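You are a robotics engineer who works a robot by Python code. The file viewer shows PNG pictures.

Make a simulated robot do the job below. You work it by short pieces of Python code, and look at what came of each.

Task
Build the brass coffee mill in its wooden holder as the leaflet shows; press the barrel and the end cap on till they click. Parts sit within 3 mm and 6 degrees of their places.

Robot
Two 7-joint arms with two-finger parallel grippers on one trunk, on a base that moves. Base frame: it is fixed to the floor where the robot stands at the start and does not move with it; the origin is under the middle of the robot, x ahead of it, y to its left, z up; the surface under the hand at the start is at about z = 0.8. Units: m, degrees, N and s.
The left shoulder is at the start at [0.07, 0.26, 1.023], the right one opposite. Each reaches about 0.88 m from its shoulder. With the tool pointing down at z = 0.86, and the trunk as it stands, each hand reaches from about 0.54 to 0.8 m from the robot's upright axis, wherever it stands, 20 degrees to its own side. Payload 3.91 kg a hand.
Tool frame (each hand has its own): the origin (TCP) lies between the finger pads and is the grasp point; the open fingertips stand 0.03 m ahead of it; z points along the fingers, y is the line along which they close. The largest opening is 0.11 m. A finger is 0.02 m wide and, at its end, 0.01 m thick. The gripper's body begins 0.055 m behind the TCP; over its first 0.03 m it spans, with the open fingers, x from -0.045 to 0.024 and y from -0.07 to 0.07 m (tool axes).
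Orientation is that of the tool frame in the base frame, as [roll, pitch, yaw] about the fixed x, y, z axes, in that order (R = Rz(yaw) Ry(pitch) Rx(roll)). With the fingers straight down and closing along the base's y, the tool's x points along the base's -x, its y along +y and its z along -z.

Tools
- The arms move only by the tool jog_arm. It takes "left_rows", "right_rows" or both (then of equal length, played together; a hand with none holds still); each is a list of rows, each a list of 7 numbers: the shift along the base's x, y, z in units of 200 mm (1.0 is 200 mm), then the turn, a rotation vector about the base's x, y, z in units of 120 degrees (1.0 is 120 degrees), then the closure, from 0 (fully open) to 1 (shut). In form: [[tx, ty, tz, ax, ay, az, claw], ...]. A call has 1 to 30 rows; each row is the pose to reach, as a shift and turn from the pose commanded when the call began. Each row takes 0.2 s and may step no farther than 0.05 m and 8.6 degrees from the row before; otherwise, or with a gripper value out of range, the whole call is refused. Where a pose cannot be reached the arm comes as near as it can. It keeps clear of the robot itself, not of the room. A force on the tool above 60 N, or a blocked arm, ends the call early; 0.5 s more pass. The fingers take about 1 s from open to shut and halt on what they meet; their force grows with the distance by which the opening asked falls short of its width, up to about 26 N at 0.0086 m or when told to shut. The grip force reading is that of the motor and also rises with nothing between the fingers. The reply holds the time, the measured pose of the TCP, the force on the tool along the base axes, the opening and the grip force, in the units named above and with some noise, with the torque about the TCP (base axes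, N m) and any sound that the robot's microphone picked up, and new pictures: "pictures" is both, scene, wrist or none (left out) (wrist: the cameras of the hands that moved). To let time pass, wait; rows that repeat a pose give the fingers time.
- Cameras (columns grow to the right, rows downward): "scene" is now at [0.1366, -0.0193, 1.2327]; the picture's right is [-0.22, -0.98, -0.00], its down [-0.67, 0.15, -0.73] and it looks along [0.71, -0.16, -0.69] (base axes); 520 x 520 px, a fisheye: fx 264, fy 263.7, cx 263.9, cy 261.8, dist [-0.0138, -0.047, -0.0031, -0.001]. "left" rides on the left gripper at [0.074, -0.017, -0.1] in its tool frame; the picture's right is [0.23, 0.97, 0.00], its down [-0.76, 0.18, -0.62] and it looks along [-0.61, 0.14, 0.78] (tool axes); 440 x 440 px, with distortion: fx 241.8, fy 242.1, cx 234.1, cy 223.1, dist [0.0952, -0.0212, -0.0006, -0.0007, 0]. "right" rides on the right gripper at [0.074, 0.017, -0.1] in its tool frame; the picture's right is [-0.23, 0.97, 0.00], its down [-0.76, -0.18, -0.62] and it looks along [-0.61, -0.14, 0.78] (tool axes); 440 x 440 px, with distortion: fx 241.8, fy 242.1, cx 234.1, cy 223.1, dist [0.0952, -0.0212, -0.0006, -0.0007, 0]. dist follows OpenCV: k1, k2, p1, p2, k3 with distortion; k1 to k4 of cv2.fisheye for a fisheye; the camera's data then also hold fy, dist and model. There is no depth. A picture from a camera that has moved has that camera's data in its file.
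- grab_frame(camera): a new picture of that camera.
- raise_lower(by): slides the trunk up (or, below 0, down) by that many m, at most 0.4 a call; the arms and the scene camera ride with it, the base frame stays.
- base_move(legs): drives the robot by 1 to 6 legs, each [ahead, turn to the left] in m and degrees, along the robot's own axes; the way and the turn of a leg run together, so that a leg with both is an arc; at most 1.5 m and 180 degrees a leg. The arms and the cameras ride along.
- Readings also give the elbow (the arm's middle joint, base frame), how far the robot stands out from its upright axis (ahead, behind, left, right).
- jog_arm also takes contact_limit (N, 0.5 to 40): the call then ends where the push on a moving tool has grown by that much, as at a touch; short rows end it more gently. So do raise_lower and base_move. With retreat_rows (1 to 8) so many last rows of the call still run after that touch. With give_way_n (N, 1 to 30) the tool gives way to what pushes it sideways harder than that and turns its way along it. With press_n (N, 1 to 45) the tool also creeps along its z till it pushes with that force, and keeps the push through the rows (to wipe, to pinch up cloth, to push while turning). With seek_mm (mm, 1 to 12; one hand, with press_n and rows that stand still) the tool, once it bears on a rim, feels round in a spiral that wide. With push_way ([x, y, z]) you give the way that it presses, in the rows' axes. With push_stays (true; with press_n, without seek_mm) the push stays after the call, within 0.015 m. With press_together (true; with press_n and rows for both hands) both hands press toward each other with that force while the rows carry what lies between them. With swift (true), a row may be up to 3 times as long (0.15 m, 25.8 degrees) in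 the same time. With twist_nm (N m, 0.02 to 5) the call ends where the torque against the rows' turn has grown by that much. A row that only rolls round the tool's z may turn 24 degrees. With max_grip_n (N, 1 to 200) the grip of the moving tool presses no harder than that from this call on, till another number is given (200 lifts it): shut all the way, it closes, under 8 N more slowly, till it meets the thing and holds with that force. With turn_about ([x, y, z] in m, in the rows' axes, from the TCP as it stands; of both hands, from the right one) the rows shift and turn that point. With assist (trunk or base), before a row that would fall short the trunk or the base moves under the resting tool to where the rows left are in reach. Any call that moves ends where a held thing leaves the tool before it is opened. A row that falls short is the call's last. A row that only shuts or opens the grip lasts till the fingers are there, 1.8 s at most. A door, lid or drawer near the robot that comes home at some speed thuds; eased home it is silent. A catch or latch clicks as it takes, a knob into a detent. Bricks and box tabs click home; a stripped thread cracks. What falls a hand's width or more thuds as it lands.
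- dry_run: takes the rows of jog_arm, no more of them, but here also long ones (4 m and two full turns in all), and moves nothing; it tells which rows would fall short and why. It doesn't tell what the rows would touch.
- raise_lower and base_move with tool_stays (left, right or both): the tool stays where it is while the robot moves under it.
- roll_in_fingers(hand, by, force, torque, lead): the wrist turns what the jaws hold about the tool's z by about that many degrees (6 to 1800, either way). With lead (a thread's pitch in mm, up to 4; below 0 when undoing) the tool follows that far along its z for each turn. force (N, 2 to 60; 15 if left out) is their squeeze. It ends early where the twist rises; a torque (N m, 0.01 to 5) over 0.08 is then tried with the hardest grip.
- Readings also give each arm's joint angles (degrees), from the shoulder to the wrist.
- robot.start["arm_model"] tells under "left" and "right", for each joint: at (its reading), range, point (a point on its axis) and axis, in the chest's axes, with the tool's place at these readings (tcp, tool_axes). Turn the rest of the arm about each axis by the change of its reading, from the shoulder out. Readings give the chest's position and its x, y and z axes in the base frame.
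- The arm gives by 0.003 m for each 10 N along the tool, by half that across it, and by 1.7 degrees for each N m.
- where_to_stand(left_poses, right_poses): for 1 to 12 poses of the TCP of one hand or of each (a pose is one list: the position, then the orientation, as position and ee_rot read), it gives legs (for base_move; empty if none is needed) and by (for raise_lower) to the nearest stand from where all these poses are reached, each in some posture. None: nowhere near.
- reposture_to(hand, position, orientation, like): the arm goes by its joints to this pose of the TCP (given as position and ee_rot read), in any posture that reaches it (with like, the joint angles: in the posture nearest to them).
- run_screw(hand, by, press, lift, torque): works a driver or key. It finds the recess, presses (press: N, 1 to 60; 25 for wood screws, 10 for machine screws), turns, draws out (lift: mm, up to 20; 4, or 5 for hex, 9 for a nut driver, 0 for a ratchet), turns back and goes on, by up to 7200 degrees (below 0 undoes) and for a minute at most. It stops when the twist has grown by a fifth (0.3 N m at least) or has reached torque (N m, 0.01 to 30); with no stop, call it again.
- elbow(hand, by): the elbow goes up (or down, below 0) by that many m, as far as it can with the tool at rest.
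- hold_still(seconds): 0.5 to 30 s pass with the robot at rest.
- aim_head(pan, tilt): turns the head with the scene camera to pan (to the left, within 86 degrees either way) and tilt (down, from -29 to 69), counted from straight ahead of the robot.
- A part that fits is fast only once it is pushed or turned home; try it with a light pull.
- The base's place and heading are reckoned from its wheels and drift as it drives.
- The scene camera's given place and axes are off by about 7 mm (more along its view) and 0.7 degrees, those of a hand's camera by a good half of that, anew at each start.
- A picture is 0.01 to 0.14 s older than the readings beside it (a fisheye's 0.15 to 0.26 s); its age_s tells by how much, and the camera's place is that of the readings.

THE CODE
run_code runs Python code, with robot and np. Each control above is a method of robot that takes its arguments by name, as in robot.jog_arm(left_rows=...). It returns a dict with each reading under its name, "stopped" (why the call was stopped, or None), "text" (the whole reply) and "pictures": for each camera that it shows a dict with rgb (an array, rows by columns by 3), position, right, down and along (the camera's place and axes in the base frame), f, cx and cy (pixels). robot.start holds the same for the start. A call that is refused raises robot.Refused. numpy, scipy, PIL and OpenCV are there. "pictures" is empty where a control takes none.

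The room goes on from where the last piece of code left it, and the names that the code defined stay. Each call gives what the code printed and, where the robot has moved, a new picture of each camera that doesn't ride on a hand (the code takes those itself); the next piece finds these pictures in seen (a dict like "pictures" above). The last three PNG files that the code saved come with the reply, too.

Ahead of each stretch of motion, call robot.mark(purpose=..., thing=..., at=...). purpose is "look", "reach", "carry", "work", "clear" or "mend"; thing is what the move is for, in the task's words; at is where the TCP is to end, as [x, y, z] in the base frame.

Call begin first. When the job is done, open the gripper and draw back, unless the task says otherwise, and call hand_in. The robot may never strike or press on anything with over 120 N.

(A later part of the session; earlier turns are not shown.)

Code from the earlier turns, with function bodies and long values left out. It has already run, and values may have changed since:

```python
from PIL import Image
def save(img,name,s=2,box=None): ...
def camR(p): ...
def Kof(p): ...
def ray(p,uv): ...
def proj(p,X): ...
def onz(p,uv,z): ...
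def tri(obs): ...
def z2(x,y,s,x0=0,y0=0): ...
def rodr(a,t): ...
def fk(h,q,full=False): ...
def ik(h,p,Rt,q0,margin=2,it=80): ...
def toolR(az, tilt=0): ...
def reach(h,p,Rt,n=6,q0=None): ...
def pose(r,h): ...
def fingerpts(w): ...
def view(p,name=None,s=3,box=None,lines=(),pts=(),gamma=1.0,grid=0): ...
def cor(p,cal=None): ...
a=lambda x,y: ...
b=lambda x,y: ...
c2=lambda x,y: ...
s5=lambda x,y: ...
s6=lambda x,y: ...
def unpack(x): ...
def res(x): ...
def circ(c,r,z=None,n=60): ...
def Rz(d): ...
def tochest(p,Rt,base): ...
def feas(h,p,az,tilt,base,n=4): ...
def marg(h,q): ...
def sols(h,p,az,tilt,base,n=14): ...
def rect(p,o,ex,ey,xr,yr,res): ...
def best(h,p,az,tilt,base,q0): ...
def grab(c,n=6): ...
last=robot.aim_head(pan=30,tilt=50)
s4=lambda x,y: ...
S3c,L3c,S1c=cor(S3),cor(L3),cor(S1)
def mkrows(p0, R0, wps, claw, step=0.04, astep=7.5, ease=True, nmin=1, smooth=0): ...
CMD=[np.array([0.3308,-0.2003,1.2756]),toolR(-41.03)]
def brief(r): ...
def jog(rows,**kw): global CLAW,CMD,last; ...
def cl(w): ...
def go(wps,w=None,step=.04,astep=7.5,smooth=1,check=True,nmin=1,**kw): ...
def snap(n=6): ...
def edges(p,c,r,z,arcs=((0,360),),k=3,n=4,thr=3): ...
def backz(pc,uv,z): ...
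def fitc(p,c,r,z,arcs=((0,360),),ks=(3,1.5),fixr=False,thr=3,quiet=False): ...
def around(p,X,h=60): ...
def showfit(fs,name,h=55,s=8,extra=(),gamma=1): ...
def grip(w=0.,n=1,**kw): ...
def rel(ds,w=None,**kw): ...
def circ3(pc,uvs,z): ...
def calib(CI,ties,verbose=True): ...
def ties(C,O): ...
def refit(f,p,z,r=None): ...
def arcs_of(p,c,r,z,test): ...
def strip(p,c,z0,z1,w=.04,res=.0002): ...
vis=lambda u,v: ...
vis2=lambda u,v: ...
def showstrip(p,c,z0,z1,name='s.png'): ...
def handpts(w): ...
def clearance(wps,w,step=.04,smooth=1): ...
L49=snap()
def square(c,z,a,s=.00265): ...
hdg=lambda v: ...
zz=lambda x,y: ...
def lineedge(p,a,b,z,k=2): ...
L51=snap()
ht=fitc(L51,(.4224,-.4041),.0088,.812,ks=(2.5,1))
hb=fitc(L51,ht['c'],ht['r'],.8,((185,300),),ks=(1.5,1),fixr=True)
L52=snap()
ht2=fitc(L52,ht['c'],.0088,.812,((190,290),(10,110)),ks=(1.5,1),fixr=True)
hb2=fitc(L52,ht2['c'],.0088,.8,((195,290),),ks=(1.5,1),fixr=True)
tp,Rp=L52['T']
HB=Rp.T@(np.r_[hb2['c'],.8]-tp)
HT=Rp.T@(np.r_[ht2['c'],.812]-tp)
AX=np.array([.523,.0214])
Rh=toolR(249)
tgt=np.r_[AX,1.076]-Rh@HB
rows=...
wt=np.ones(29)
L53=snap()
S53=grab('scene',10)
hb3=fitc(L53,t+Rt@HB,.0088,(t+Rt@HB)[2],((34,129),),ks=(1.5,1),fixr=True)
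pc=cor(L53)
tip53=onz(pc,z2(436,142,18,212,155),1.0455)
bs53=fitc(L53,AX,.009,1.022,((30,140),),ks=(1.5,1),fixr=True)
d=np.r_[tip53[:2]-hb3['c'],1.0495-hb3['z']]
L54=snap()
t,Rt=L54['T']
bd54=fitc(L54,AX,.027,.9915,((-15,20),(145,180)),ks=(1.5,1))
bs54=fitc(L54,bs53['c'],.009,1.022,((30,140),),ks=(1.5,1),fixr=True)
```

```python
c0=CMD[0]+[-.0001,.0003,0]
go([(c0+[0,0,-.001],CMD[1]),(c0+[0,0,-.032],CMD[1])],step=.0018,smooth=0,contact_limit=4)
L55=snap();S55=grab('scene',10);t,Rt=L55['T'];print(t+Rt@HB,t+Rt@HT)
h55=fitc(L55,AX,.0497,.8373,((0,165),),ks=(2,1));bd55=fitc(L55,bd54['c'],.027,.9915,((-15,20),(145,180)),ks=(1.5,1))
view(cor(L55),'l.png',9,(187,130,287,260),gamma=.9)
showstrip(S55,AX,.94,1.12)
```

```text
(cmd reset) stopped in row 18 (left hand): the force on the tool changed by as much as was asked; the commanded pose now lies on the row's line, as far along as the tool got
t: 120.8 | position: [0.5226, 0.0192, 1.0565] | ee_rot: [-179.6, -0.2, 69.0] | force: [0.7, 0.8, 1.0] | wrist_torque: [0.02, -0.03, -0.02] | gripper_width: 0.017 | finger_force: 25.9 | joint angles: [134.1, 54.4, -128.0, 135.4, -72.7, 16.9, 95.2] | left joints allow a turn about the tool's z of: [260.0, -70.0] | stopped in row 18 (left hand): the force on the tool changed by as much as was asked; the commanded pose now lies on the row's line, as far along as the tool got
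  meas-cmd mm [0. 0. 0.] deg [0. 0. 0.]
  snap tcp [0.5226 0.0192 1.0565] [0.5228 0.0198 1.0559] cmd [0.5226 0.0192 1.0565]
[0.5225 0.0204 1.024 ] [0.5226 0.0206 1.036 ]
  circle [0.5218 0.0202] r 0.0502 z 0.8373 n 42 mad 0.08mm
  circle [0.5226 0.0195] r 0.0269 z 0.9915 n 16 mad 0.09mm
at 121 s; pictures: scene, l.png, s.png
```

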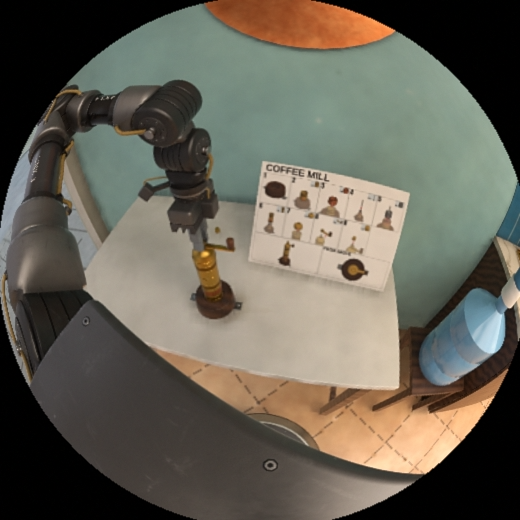

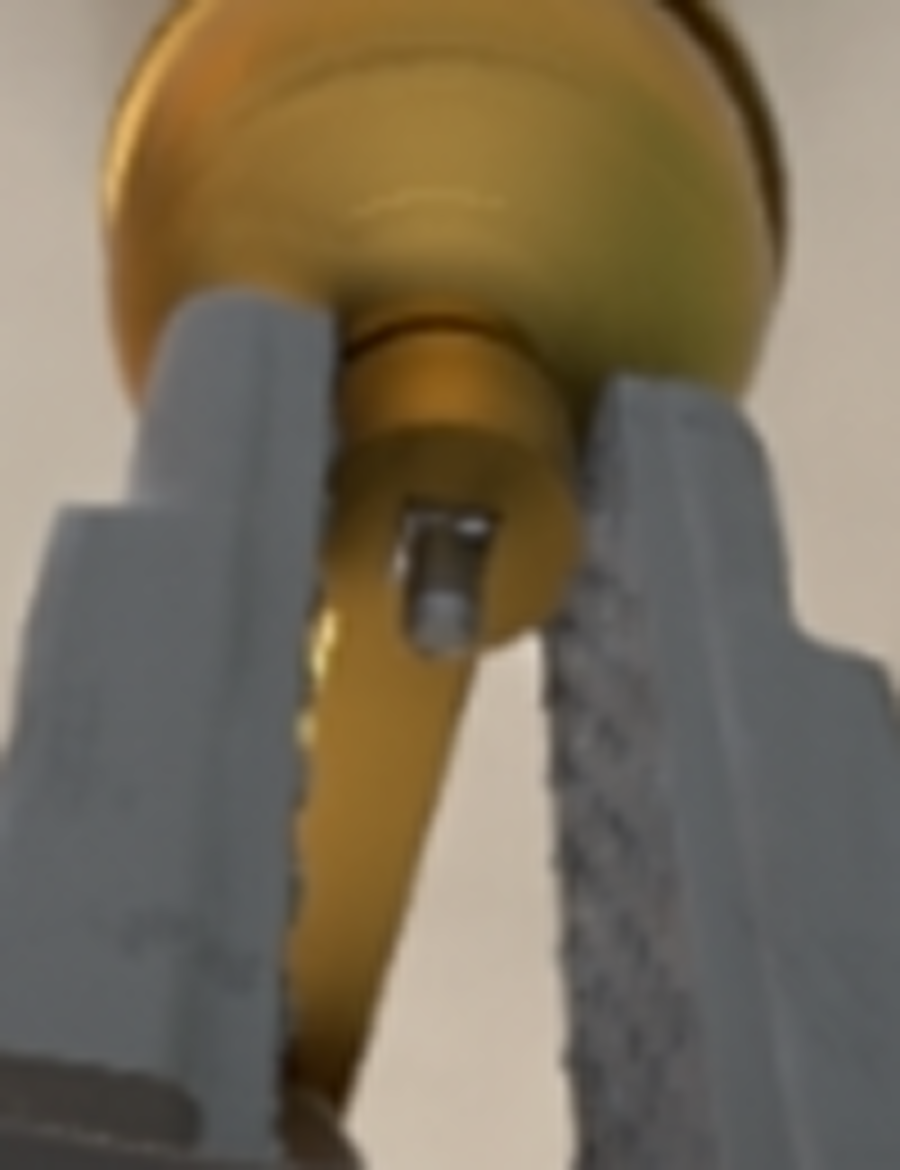

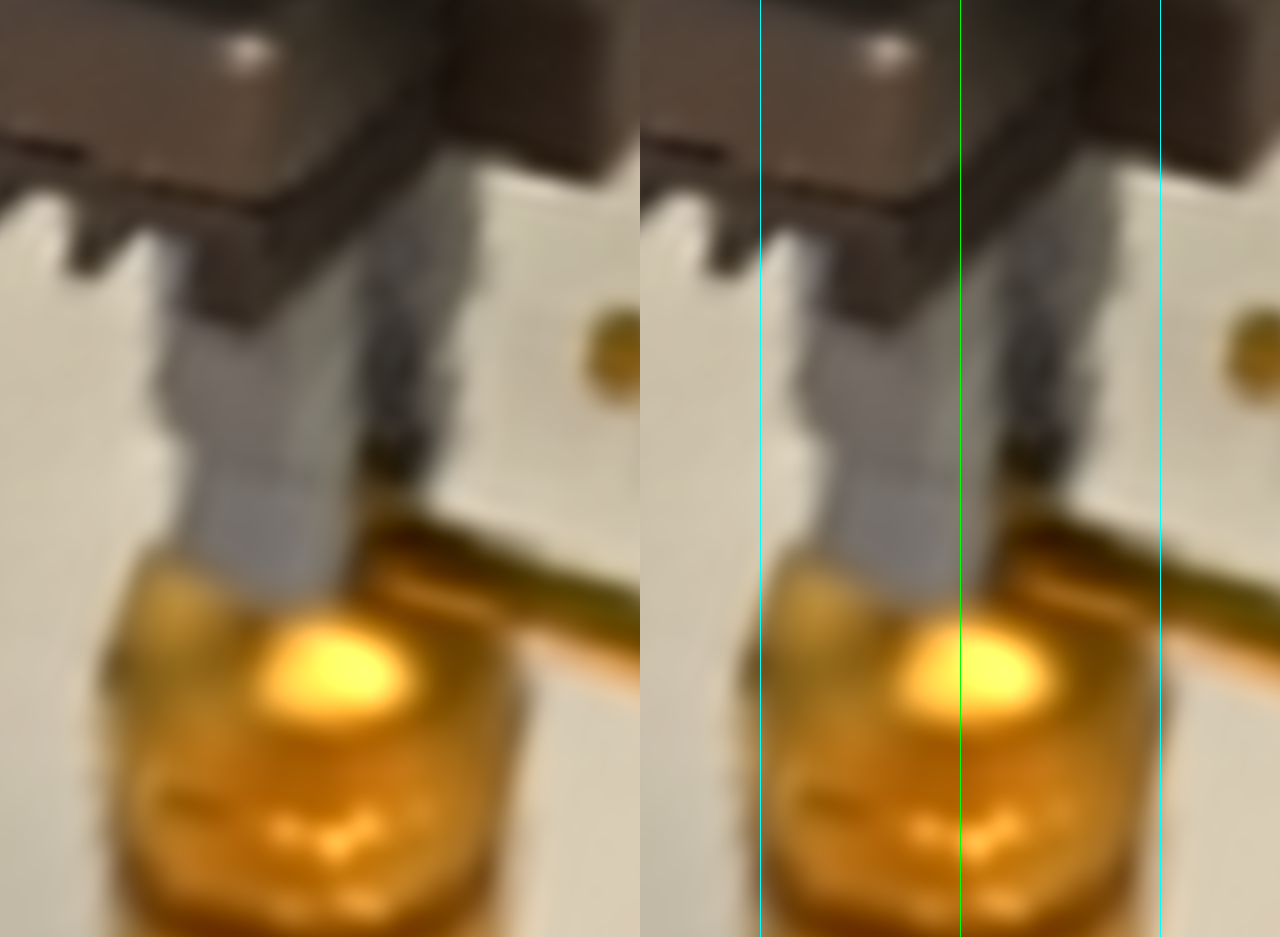

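```python
robot.mark(purpose='clear',thing='crank',at=[.523,.02,1.11])
grip(.04)
L56=snap();CMD[0]=(L55['T'][0]+L56['T'][0])/2
print(onz(S3c,s4(428,398),.807))
robot.mark(purpose='reach',thing='end cap',at=[.797,0,.833])
Rh=toolR(249)
go([(CMD[0]+[0,0,.065],Rh),((.66,.01,1.09),Rh),((.797,0,.95),Rh),((.797,0,.89),Rh)],step=.035)
L57=snap();S57=grab('scene',10)
view(cor(L56),'l0.png',6,(170,120,300,280),gamma=.9)
view(cor(L57),'l.png',2)
view(cor(L57),'l2.png',14,around(L57,(.797,0,.807),32),gamma=.8)
```

```text
t: 121.5 | position: [0.5227, 0.0191, 1.0563] | ee_rot: [-179.6, -0.2, 69.0] | force: [-0.4, -0.2, 0.2] | mean force: [0.15, 0.02, 0.3] | wrist_torque: [0.0, 0.0, 0.01] | gripper_width: 0.0399 | finger_force: 0.1 | joint angles: [134.0, 54.3, -128.1, 135.4, -72.7, 16.9, 95.2] | left joints allow a turn about the tool's z of: [260.0, -70.0]
  meas-cmd mm [ 0.1 -0.1 -0.2] deg [0. 0. 0.]
  snap tcp [0.5227 0.0191 1.0563] [0.523  0.0197 1.0558] cmd [0.5226 0.0192 1.0565]
[0.7941 0.0011 0.807 ]
t: 124.8 | position: [0.7964, 0.0018, 0.8888] | ee_rot: [179.8, 0.2, 69.4] | force: [0.2, -0.3, 0.1] | wrist_torque: [0.0, -0.02, -0.01] | gripper_width: 0.0399 | finger_force: 0.0 | joint angles: [94.5, 41.5, -125.0, 53.4, -65.0, 21.3, 36.1] | left joints allow a turn about the tool's z of: [220.0, -150.0]
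  meas-cmd mm [-0.6  1.8 -1.2] deg [-0.26 -0.12  0.4 ]
  snap tcp [0.7964 0.0018 0.8888] [0.7975 0.0008 0.8893] cmd [0.797 0.    0.89 ]
at 125 s; pictures: scene, l0.png, l.png, l2.png
```

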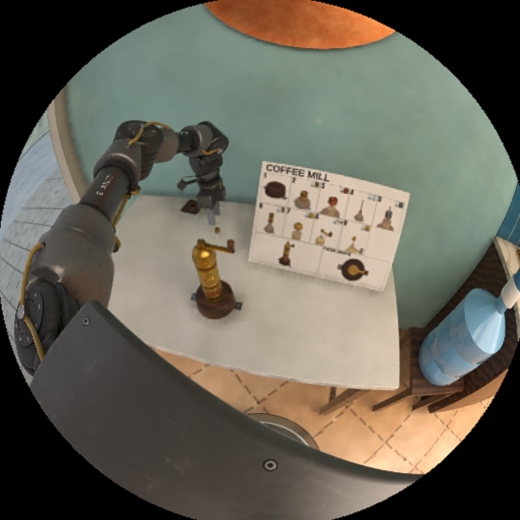

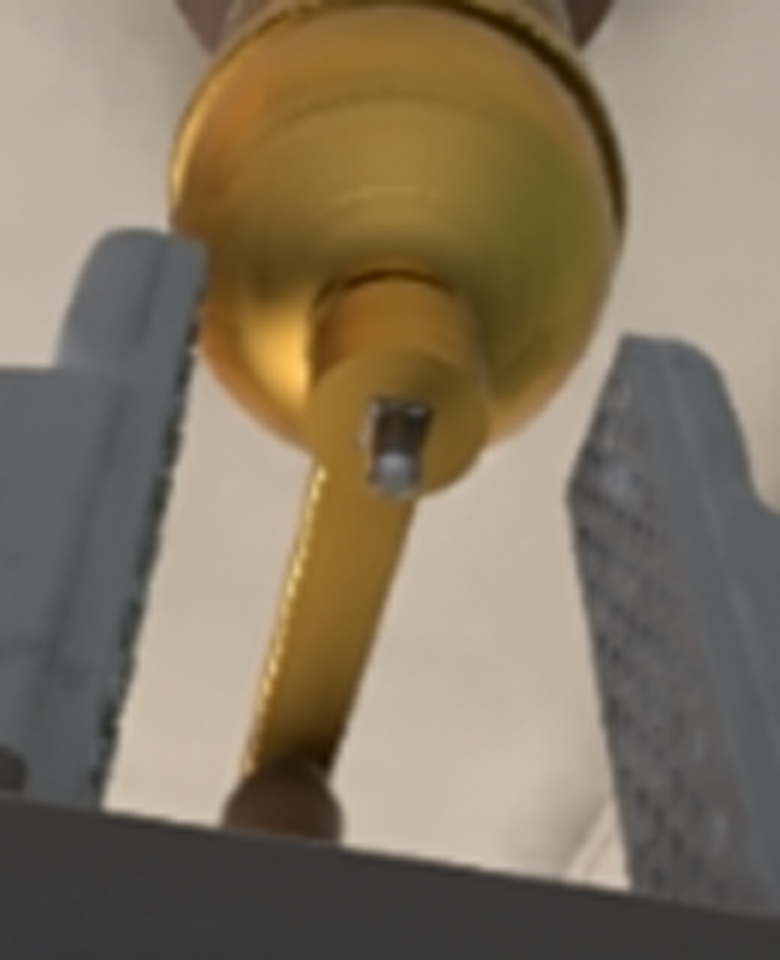

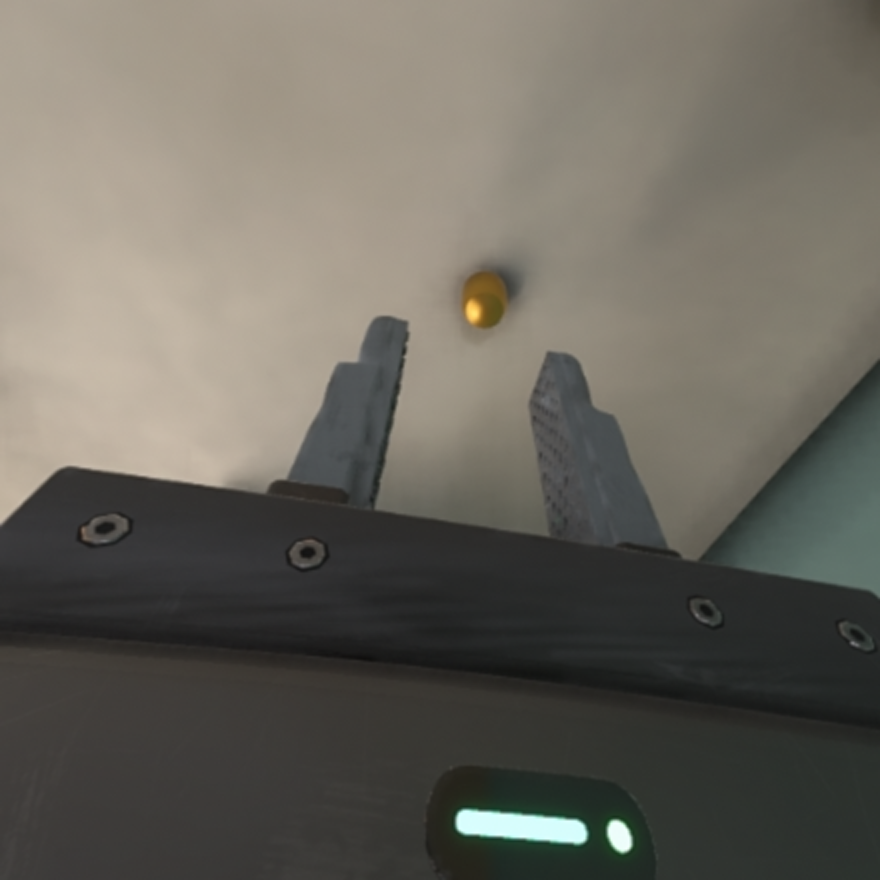

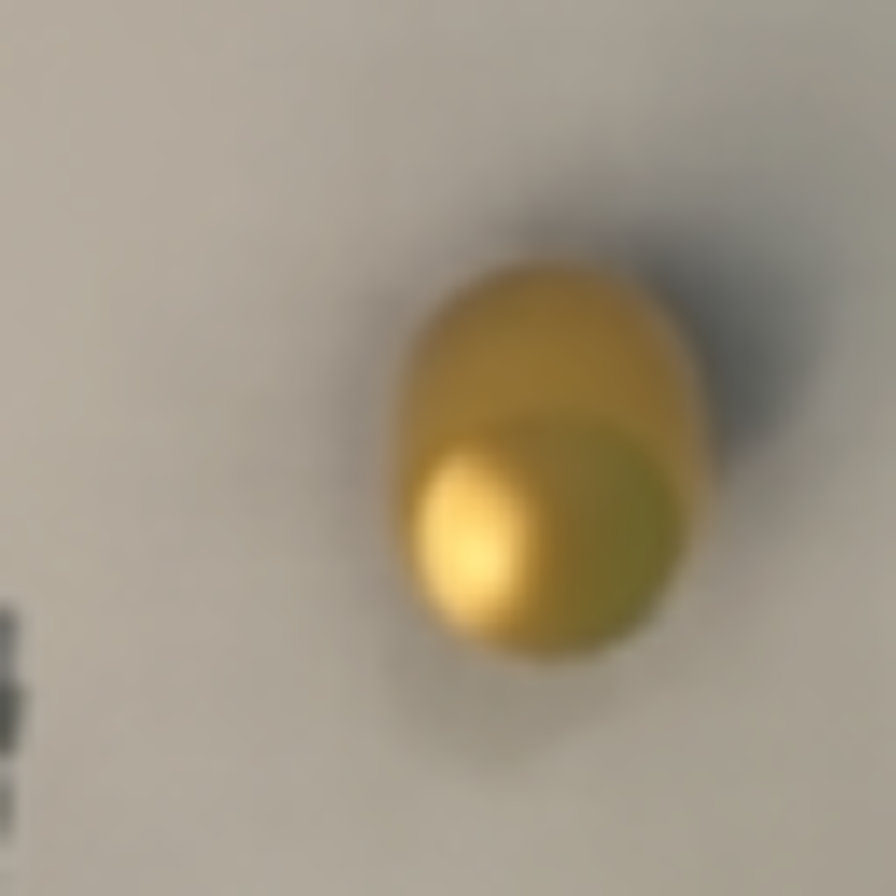

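```python
bx=around(L57,(.797,0,.807),32);zz=lambda x,y:z2(x,y,14,*bx[:2]);pc=cor(L57)
q=backz(pc,np.array([zz(386,490),zz(718,490)]),.811);print(q.mean(0),np.linalg.norm(q[1]-q[0])/2)
cb=fitc(L57,onz(pc,zz(552,418),.8),.0089,.8,((30,135),),ks=(1.2,1),fixr=True)
go([((cb['c'][0]+.0001,cb['c'][1]-.0011,.8335),Rh)],w=.036,step=.018)
L58=snap();t,Rt=L58['T']
cb2=fitc(L58,cb['c'],.0089,.8,((25,140),),ks=(2,1),fixr=True);refit(cb2,L58,.8)
showfit([cb2],'l.png',50,10,[circ(cb2['c'],.0089,.811)],gamma=.8);print(t)
```

```text
[ 0.8017 -0.0007  0.811 ] 0.008926786440173482
  circle [ 0.8015 -0.0015] r 0.0089 z 0.8000 n 27 mad 0.07mm
t: 126.4 | position: [0.8017, -0.0027, 0.8343] | ee_rot: [179.8, 0.2, 69.4] | force: [0.5, 0.5, -0.3] | wrist_torque: [0.01, 0.04, 0.01] | gripper_width: 0.0359 | finger_force: 0.0 | joint angles: [86.6, 37.7, -125.3, 44.4, -59.8, 23.6, 34.6] | left joints allow a turn about the tool's z of: [220.0, -170.0]
  meas-cmd mm [ 0.1 -0.1  0.8] deg [-0.26 -0.12  0.4 ]
  snap tcp [ 0.8017 -0.0027  0.8343] [ 0.8015 -0.0016  0.8341] cmd [ 0.8016 -0.0026  0.8335]
  circle [ 0.8013 -0.0017] r 0.0089 z 0.8000 n 29 mad 0.07mm
  refit [ 0.8014 -0.0013] r 0.0086 z 0.8000
[ 0.8016 -0.0022  0.8342]
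at 126 s; pictures: scene, l.png
```

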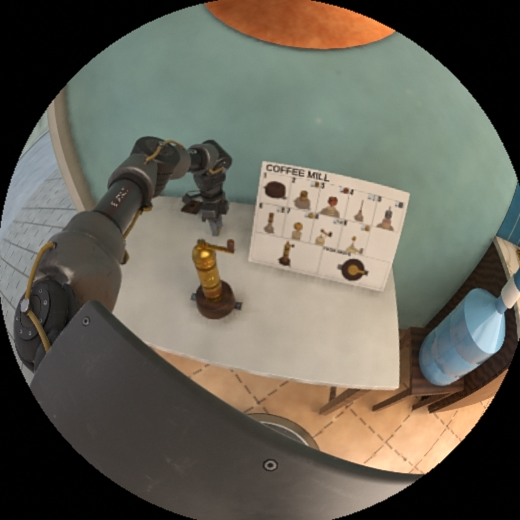

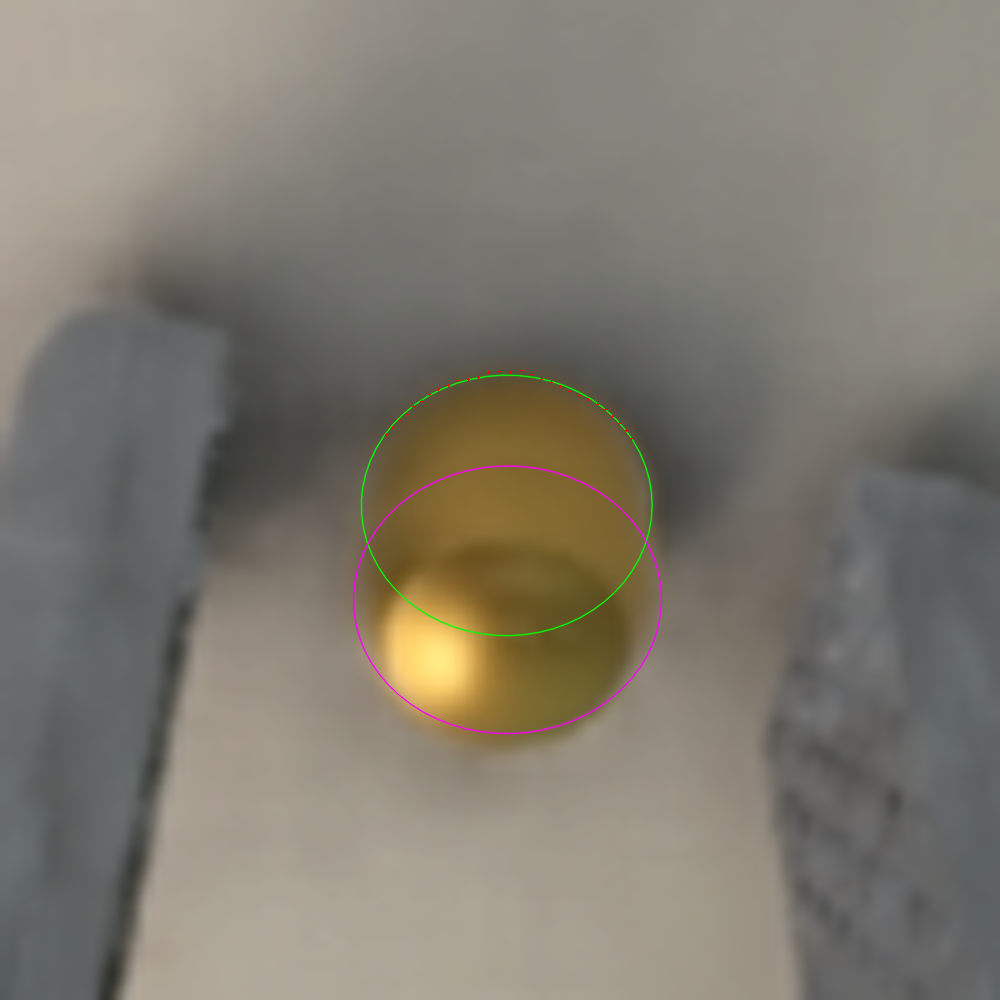

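```python
grip(0)
assert .015<last['left_gripper_width']<.02
L59=snap();cb3=fitc(L59,cb2['c'],.0088,.8,((35,130),),ks=(1.5,1),fixr=True)
tp,Rp=L59['T'];CB=Rp.T@(np.r_[cb3['c'],.8]-tp);print(CB)
robot.mark(purpose='carry',thing='end cap onto the tip of the shaft',at=[.523,.02,1.07])
tgt=np.r_[AX,1.08]-Rh@CB+[-.0004,-.002,0]
go([((.80,-.002,.90),Rh),((.65,.01,1.113),Rh),(tgt,Rh)],step=.035)
L60=snap();S60=grab('scene',10);t,Rt=L60['T'];print(t+Rt@CB)
cb4=fitc(L60,t+Rt@CB,.0088,(t+Rt@CB)[2],((30,135),),ks=(1.5,1),fixr=True)
h60=fitc(L60,AX,.0497,.8373,((-20,180),),ks=(2,1));bd60=fitc(L60,bd54['c'],.027,.9915,((-15,20),(145,180)),ks=(1.5,1))
view(cor(L60),'l.png',11,(197,122,277,217),[circ(AX,.0016,1.0455),circ(t+Rt@CB,.0088)],cb4['e'],gamma=.9)
view(cor(L60),'l2.png',18,(212,122,262,172),gamma=.9)
```

```text
t: 126.9 | position: [0.8019, -0.0028, 0.8341] | ee_rot: [179.8, 0.2, 69.4] | force: [0.0, 0.2, 0.0] | mean force: [-0.3, -0.19, -0.26] | wrist_torque: [-0.01, -0.01, 0.01] | gripper_width: 0.0174 | finger_force: 26.0 | joint angles: [86.6, 37.6, -125.3, 44.3, -59.7, 23.7, 34.5] | left joints allow a turn about the tool's z of: [220.0, -170.0]
  meas-cmd mm [ 0.3 -0.2  0.6] deg [-0.26 -0.12  0.4 ]
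  snap tcp [ 0.8019 -0.0028  0.8341] [ 0.8017 -0.0017  0.8339] cmd [ 0.8016 -0.0026  0.8335]
  circle [ 0.8018 -0.0019] r 0.0088 z 0.8000 n 24 mad 0.07mm
[ 0.0004 -0.0002  0.034 ]
t: 130.4 | position: [0.5236, 0.0203, 1.1134] | ee_rot: [179.9, 0.2, 69.4] | force: [0.2, 0.0, 0.4] | wrist_torque: [0.0, 0.0, -0.04] | gripper_width: 0.0171 | finger_force: 26.1 | joint angles: [143.7, 53.4, -127.5, 133.7, -75.4, 26.7, 94.1] | left joints allow a turn about the tool's z of: [260.0, -70.0]
  meas-cmd mm [ 1.   1.3 -0.6] deg [-0.22 -0.02  0.4 ]
  snap tcp [0.5236 0.0203 1.1134] [0.5235 0.0204 1.1136] cmd [0.5226 0.019  1.114 ]
[0.5236 0.0207 1.0795]
  circle [0.5234 0.0207] r 0.0088 z 1.0795 n 27 mad 0.06mm
  circle [0.5224 0.0203] r 0.0501 z 0.8373 n 50 mad 0.13mm
  circle [0.5231 0.02  ] r 0.0268 z 0.9915 n 15 mad 0.08mm
at 130 s; pictures: scene, l.png, l2.png
```

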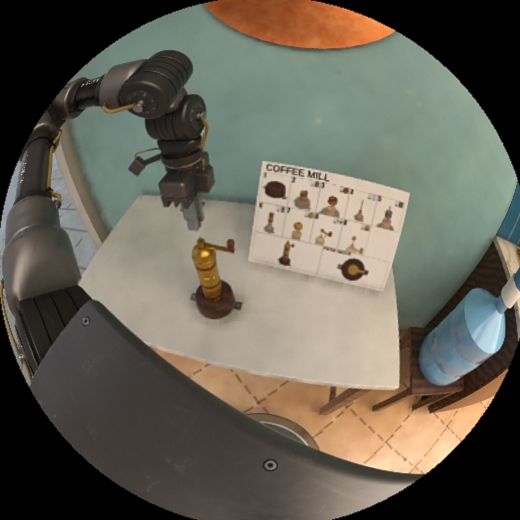

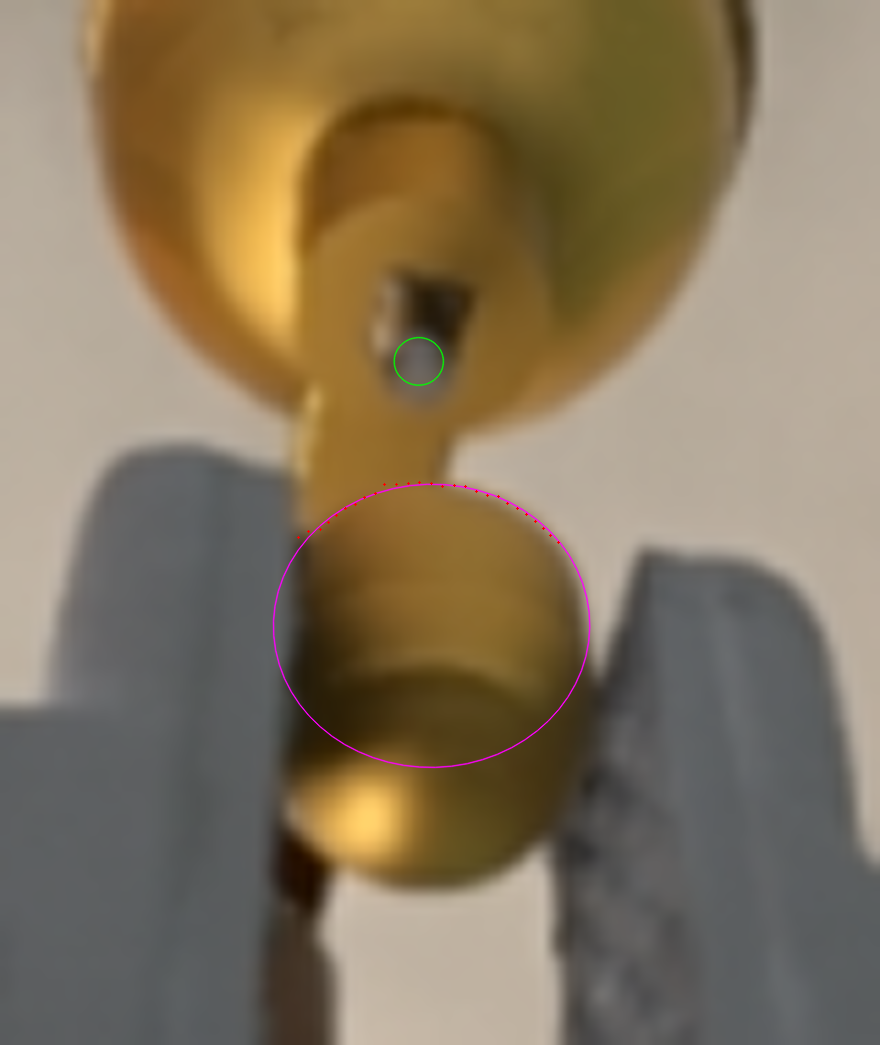

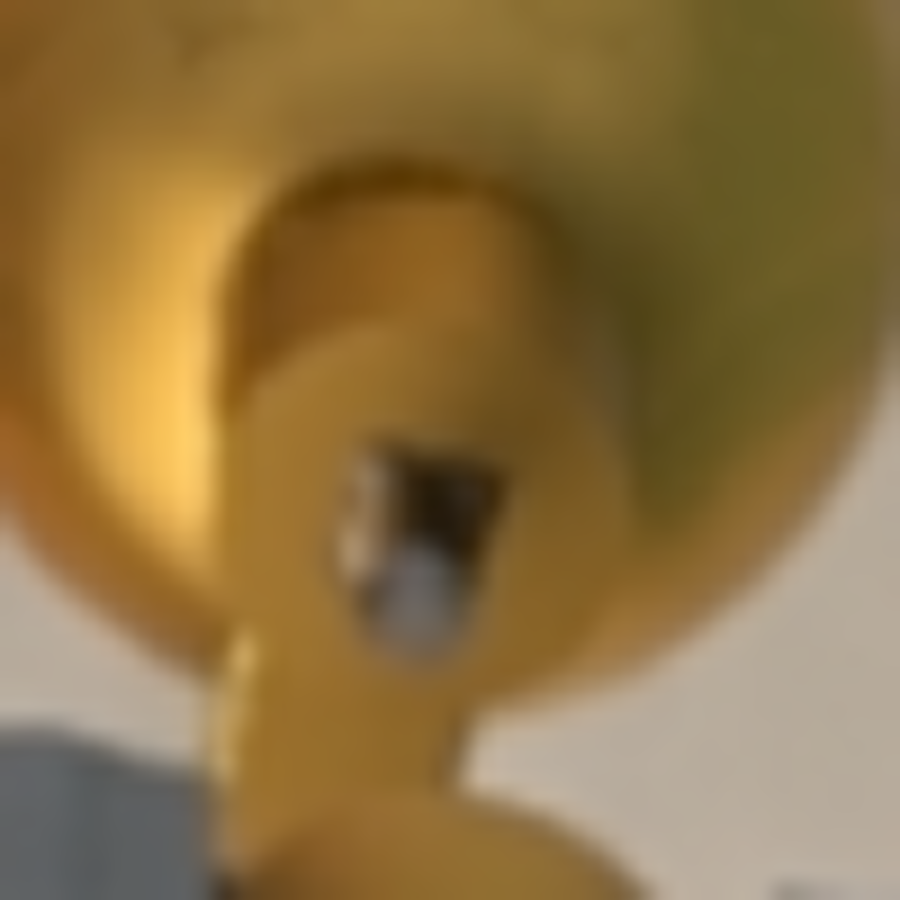

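```python
pc=cor(L60);tip60=onz(pc,z2(421,615,18,212,122),1.0455);print(tip60)
hu60=fitc(L60,tip60,.0088,1.036,((80,190),),ks=(1,1),fixr=True,thr=1.5)
d=np.r_[tip60[:2]-(cb4['c']+(t+Rt@CB)[:2])/2,1.0495-cb4['z']];print(d)
go([(CMD[0]+d,CMD[1])],step=.012)
L61=snap();t,Rt=L61['T'];print(t+Rt@CB)
h61=fitc(L61,AX,.0497,.8373,((-10,175),),ks=(2,1));bd61=fitc(L61,bd60['c'],.027,.9915,((-15,20),(145,180)),ks=(1.5,1))
hu61=fitc(L61,hu60['c'],.0088,1.036,((70,150),),ks=(1.2,1),fixr=True,thr=1.5)
view(cor(L61),'l.png',14,(202,132,272,202),[circ(t+Rt@CB,.0088,1.036),circ(t+Rt@CB,.0088)],hu61['e'],gamma=.9)
```

```text
[0.5231 0.0204 1.0455]
  circle [0.5231 0.0199] r 0.0088 z 1.0360 n 25 mad 0.10mm
[-0.0004 -0.0003 -0.03  ]
t: 131.5 | position: [0.522, 0.0193, 1.0846] | ee_rot: [179.8, 0.2, 69.4] | force: [-0.5, 0.3, -0.5] | wrist_torque: [0.0, -0.01, 0.01] | gripper_width: 0.0171 | finger_force: 26.0 | joint angles: [139.1, 53.8, -128.0, 135.1, -73.5, 21.5, 95.5] | left joints allow a turn about the tool's z of: [260.0, -70.0]
  meas-cmd mm [-0.2  0.6  0.6] deg [-0.26 -0.12  0.4 ]
  snap tcp [0.522  0.0193 1.0846] [0.5226 0.0182 1.0846] cmd [0.5222 0.0187 1.084 ]
[0.5223 0.0191 1.0506]
  circle [0.522  0.0206] r 0.0501 z 0.8373 n 47 mad 0.10mm
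  circle [0.5227 0.0197] r 0.0268 z 0.9915 n 17 mad 0.06mm
  circle [0.5219 0.0196] r 0.0088 z 1.0360 n 16 mad 0.06mm
at 131 s; pictures: scene, l.png
```

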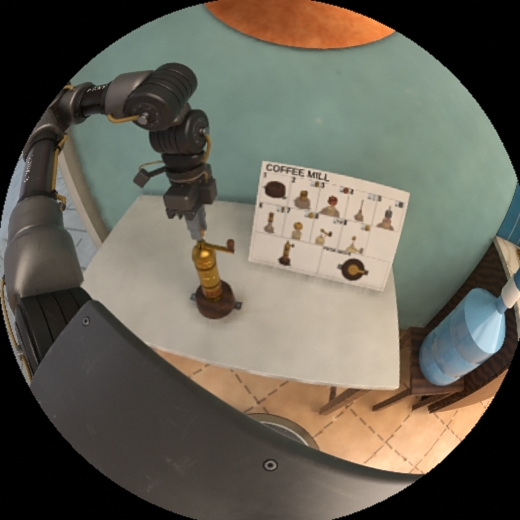

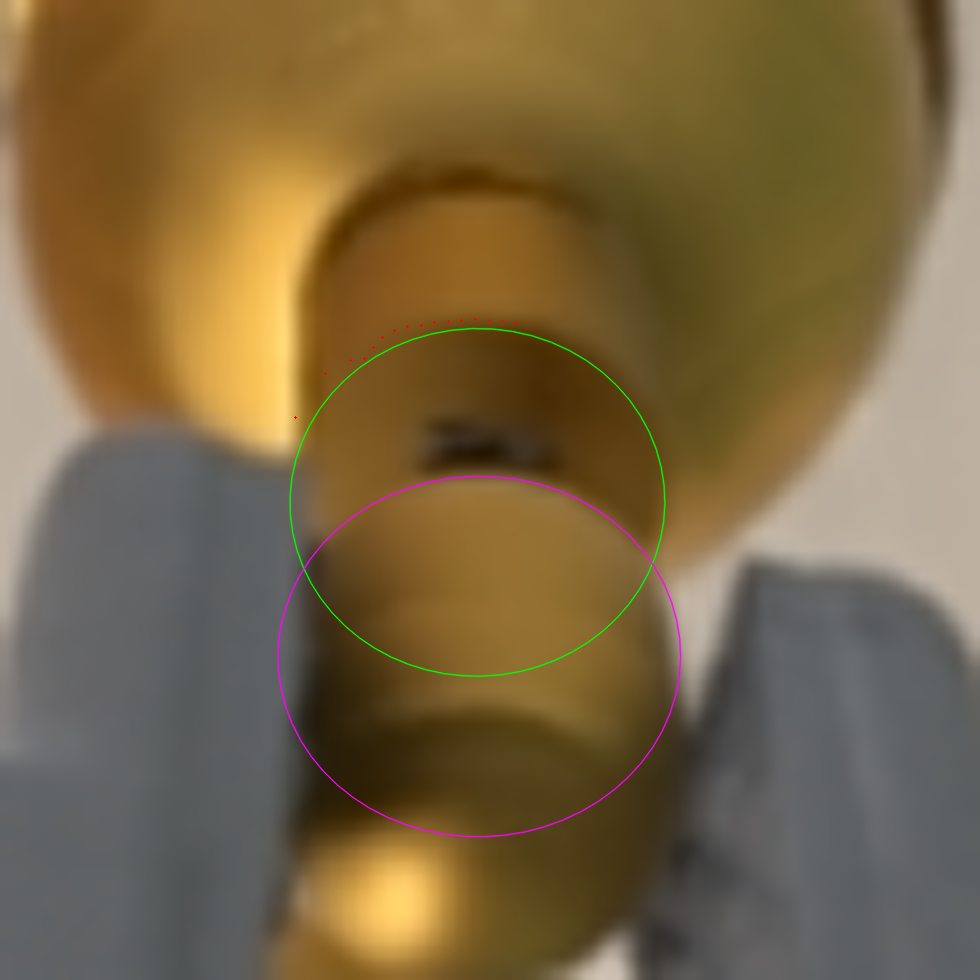

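```python
c0=CMD[0]+[.0003,.0008,0]
go([(c0+[0,0,-.001],CMD[1]),(c0+[0,0,-.019],CMD[1])],step=.0016,smooth=0,contact_limit=6)
L62=snap();t,Rt=L62['T'];print(t+Rt@CB)
bd62=fitc(L62,bd61['c'],.027,.9915,((-15,20),(145,180)),ks=(1.5,1))
view(cor(L62),'l.png',12,(197,135,277,220),[circ(t+Rt@CB,.0088)],gamma=.9)
```

```text
(cmd reset) stopped in row 12 (left hand): the force on the tool changed by as much as was asked; the commanded pose now lies on the row's line, as far along as the tool got
t: 134.4 | position: [0.522, 0.0196, 1.0739] | ee_rot: [179.8, 0.1, 69.4] | force: [0.4, -0.1, 0.9] | wrist_torque: [0.01, 0.0, 0.04] | gripper_width: 0.0171 | finger_force: 25.8 | joint angles: [137.3, 54.2, -128.1, 135.4, -73.2, 19.5, 95.6] | left joints allow a turn about the tool's z of: [260.0, -70.0] | stopped in row 12 (left hand): the force on the tool changed by as much as was asked; the commanded pose now lies on the row's line, as far along as the tool got
  meas-cmd mm [0. 0. 0.] deg [0. 0. 0.]
  snap tcp [0.522  0.0196 1.0739] [0.5216 0.0193 1.073 ] cmd [0.522  0.0196 1.0739]
[0.5219 0.0198 1.0394]
  circle [0.522  0.0193] r 0.0268 z 0.9915 n 15 mad 0.05mm
at 134 s; pictures: scene, l.png
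```

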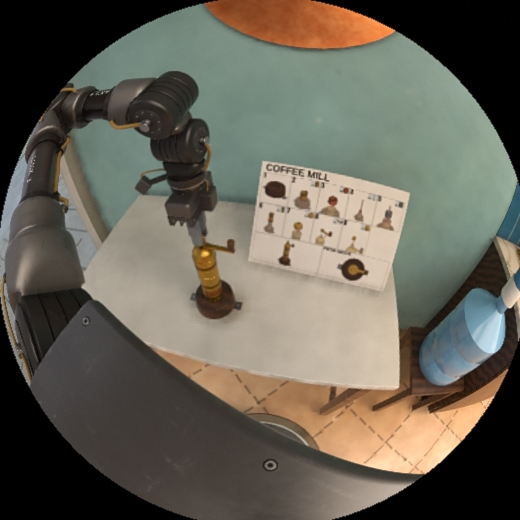

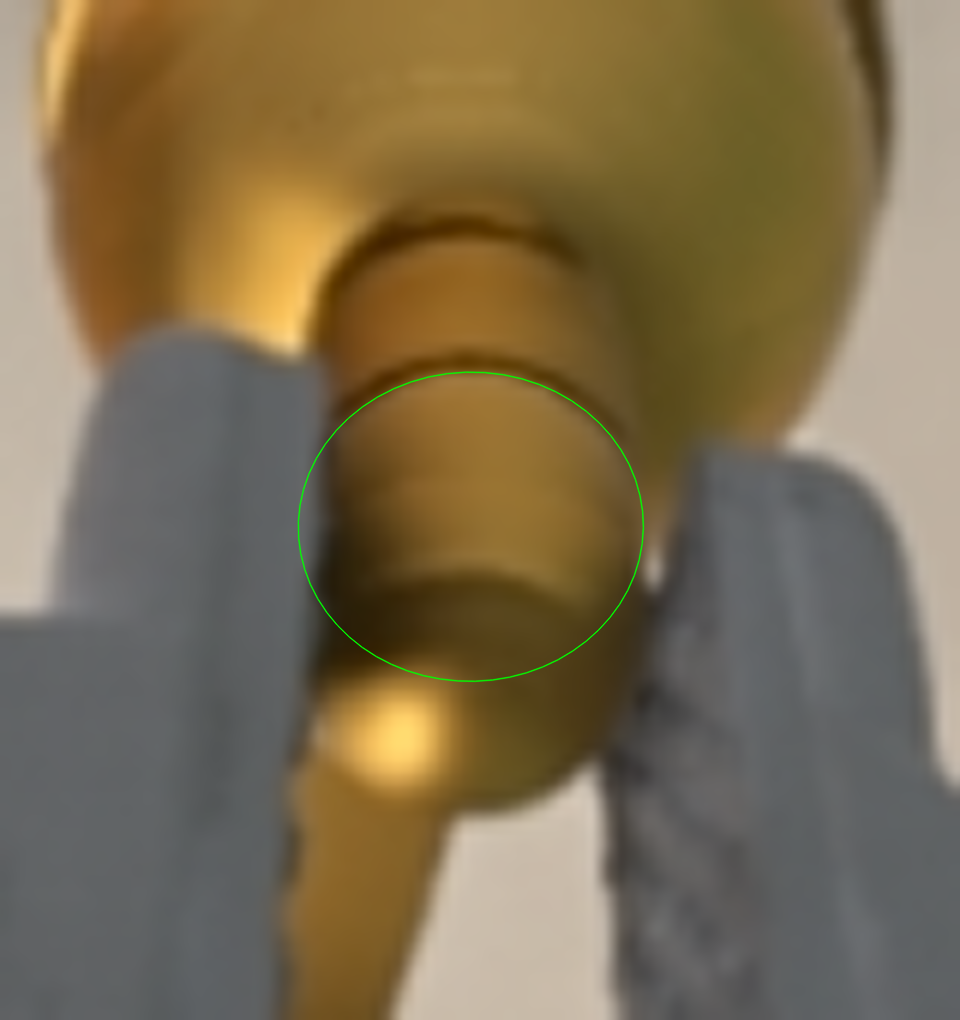

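```python
robot.mark(purpose='work',thing='press the end cap on till it clicks',at=[.522,.0195,1.07])
CMD[0]=L62['T'][0].copy();C62=[CMD[0].copy(),CMD[1].copy()]
r=rel([(0,0,-z) for z in np.linspace(.0013,.0115,9)],contact_limit=28)
L63=snap();t,Rt=L63['T'];print(t+Rt@CB)
bd63=fitc(L63,bd62['c'],.027,.9915,((-15,20),(145,180)),ks=(1.5,1))
view(cor(L63),'l.png',12,(197,135,277,220),gamma=.9)
```

```text
t: 136.6 | position: [0.5204, 0.0199, 1.0673] | ee_rot: [179.6, 0.2, 69.4] | force: [-0.3, 1.5, 16.6] | wrist_torque: [0.03, -0.01, 0.0] | gripper_width: 0.0173 | finger_force: 26.1 | joint angles: [136.2, 54.4, -128.1, 135.7, -72.9, 18.2, 95.8] | left joints allow a turn about the tool's z of: [260.0, -70.0] | heard: snap
  meas-cmd mm [-1.4  0.4  5.3] deg [-0.16 -0.15  0.  ]
  snap tcp [0.5204 0.0199 1.0673] [0.5213 0.0197 1.0675] cmd [0.5218 0.0195 1.062 ]
[0.521  0.0201 1.0334]
  circle [0.5217 0.0198] r 0.0268 z 0.9915 n 15 mad 0.06mm
at 137 s; pictures: scene, l.png
```

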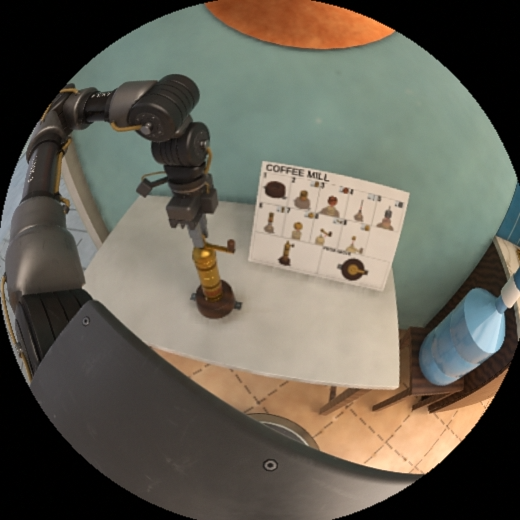

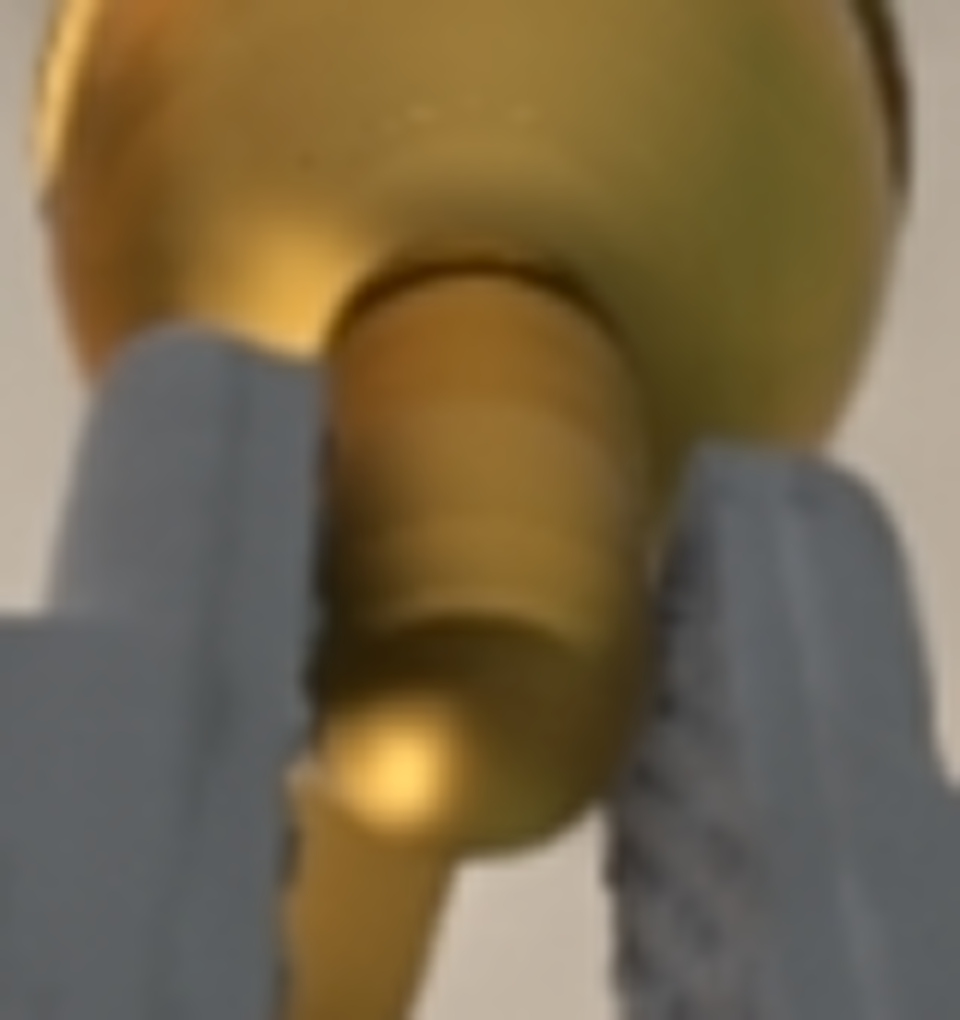

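```python
r=rel([(0,0,z) for z in (.003,.0055,.007,.007,.007,.007,.007)])
L64=snap();t,Rt=L64['T']
view(cor(L64),'l.png',12,(197,135,277,220),gamma=.9)
```

```text
t: 138.1 | position: [0.5217, 0.0208, 1.0681] | ee_rot: [179.9, 0.1, 69.4] | force: [0.3, -0.1, -2.6] | mean force: [-0.04, -0.29, -2.08] | wrist_torque: [-0.04, 0.04, -0.02] | gripper_width: 0.0168 | finger_force: 26.5 | joint angles: [136.3, 54.5, -127.9, 135.7, -73.0, 18.6, 95.8] | left joints allow a turn about the tool's z of: [260.0, -70.0]
  meas-cmd mm [-0.1  1.3 -0.9] deg [ 0.04  0.09 -0.  ]
  snap tcp [0.5217 0.0208 1.0681] [0.5228 0.0197 1.0679] cmd [0.5218 0.0195 1.069 ]
at 138 s; pictures: scene, l.png
```

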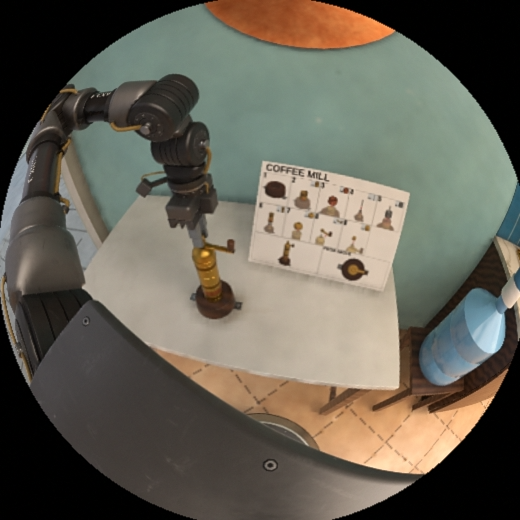

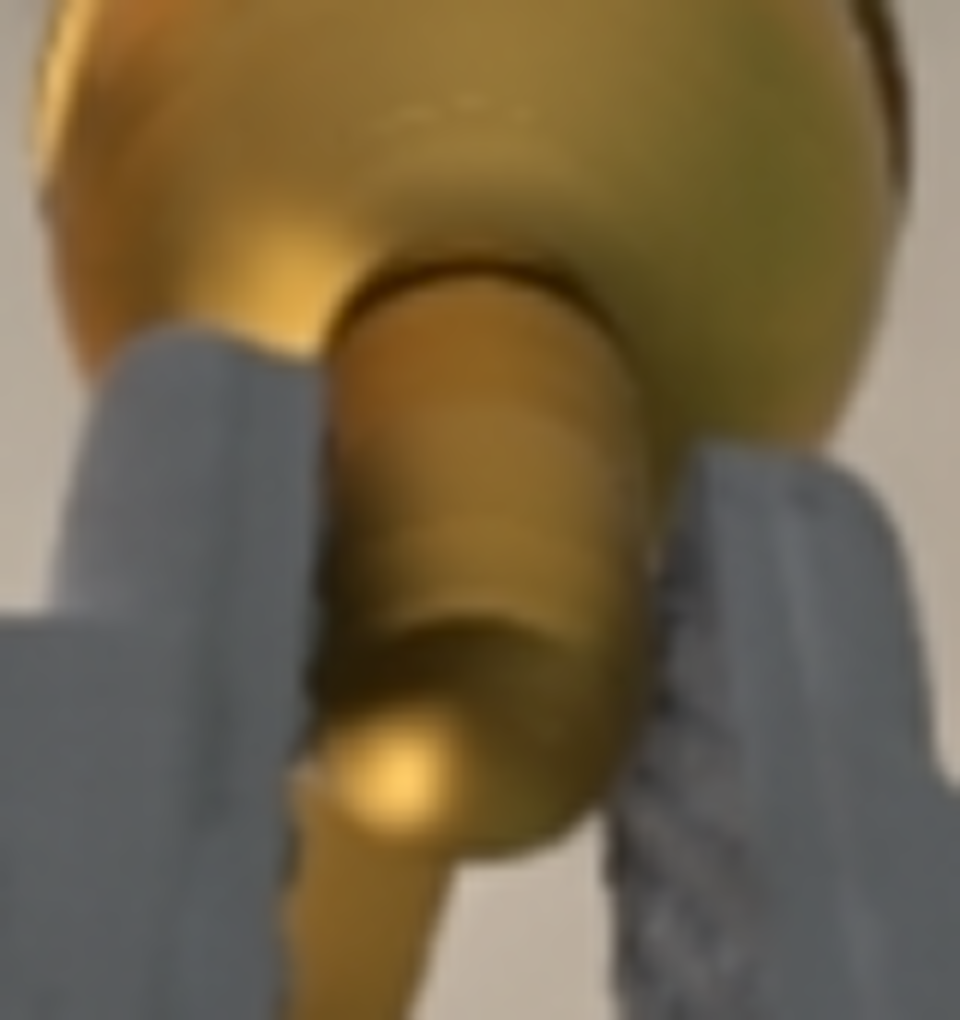

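```python
robot.mark(purpose='clear',thing='finished coffee mill',at=[.55,.09,1.18])
rel([(0,0,-.0015)]*4,w=.06)
go([(CMD[0]+[0,0,.06],CMD[1]),((.55,.09,1.18),CMD[1])],w=.11,step=.025)
L65=snap(10);S65=grab('scene',12)
h65=fitc(L65,AX,.0497,.8373,((-40,190),),ks=(2,1));c=h65['c']
dv=np.array([np.cos(np.radians(248.3)),np.sin(np.radians(248.3)),0])
view(cor(L65),'l.png',6,(150,90,300,270),[circ(c,.025,.8654),circ(c,.025,.885),circ(c,.027,.9915),np.array([np.r_[c,1.027],np.r_[c,1.027]+.07*dv])],gamma=.8)
view(cor(L65),'l2.png',6,(150,90,300,270),gamma=.8)
view(cor(S65),'s.png',9,(165,220,265,330),gamma=.9)
```

```text
t: 139.0 | position: [0.5223, 0.0195, 1.0676] | ee_rot: [179.9, 0.2, 69.4] | force: [-1.0, -0.1, -0.2] | mean force: [-0.12, -0.01, 0.02] | wrist_torque: [0.0, -0.01, -0.01] | gripper_width: 0.0594 | finger_force: 0.0 | joint angles: [136.0, 54.5, -128.0, 135.6, -72.9, 18.3, 95.6] | left joints allow a turn about the tool's z of: [260.0, -70.0]
  meas-cmd mm [0.5 0.  0.1] deg [-0.06  0.13 -0.  ]
t: 140.9 | position: [0.5495, 0.0911, 1.178] | ee_rot: [179.5, 0.3, 69.4] | force: [-0.3, 0.1, -0.4] | wrist_torque: [-0.02, -0.01, 0.02] | gripper_width: 0.1099 | finger_force: 0.0 | joint angles: [165.3, 57.5, -142.3, 127.5, -83.8, 36.0, 75.1] | left joints allow a turn about the tool's z of: [240.0, -90.0]
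  meas-cmd mm [-0.5  1.1 -2. ] deg [-0.29 -0.21  0.  ]
  snap tcp [0.5495 0.0911 1.178 ] [0.552  0.0903 1.1774] cmd [0.55 0.09 1.18]
  circle [0.5222 0.0204] r 0.0502 z 0.8373 n 55 mad 0.19mm
at 141 s; pictures: scene, l.png, l2.png, s.png
```

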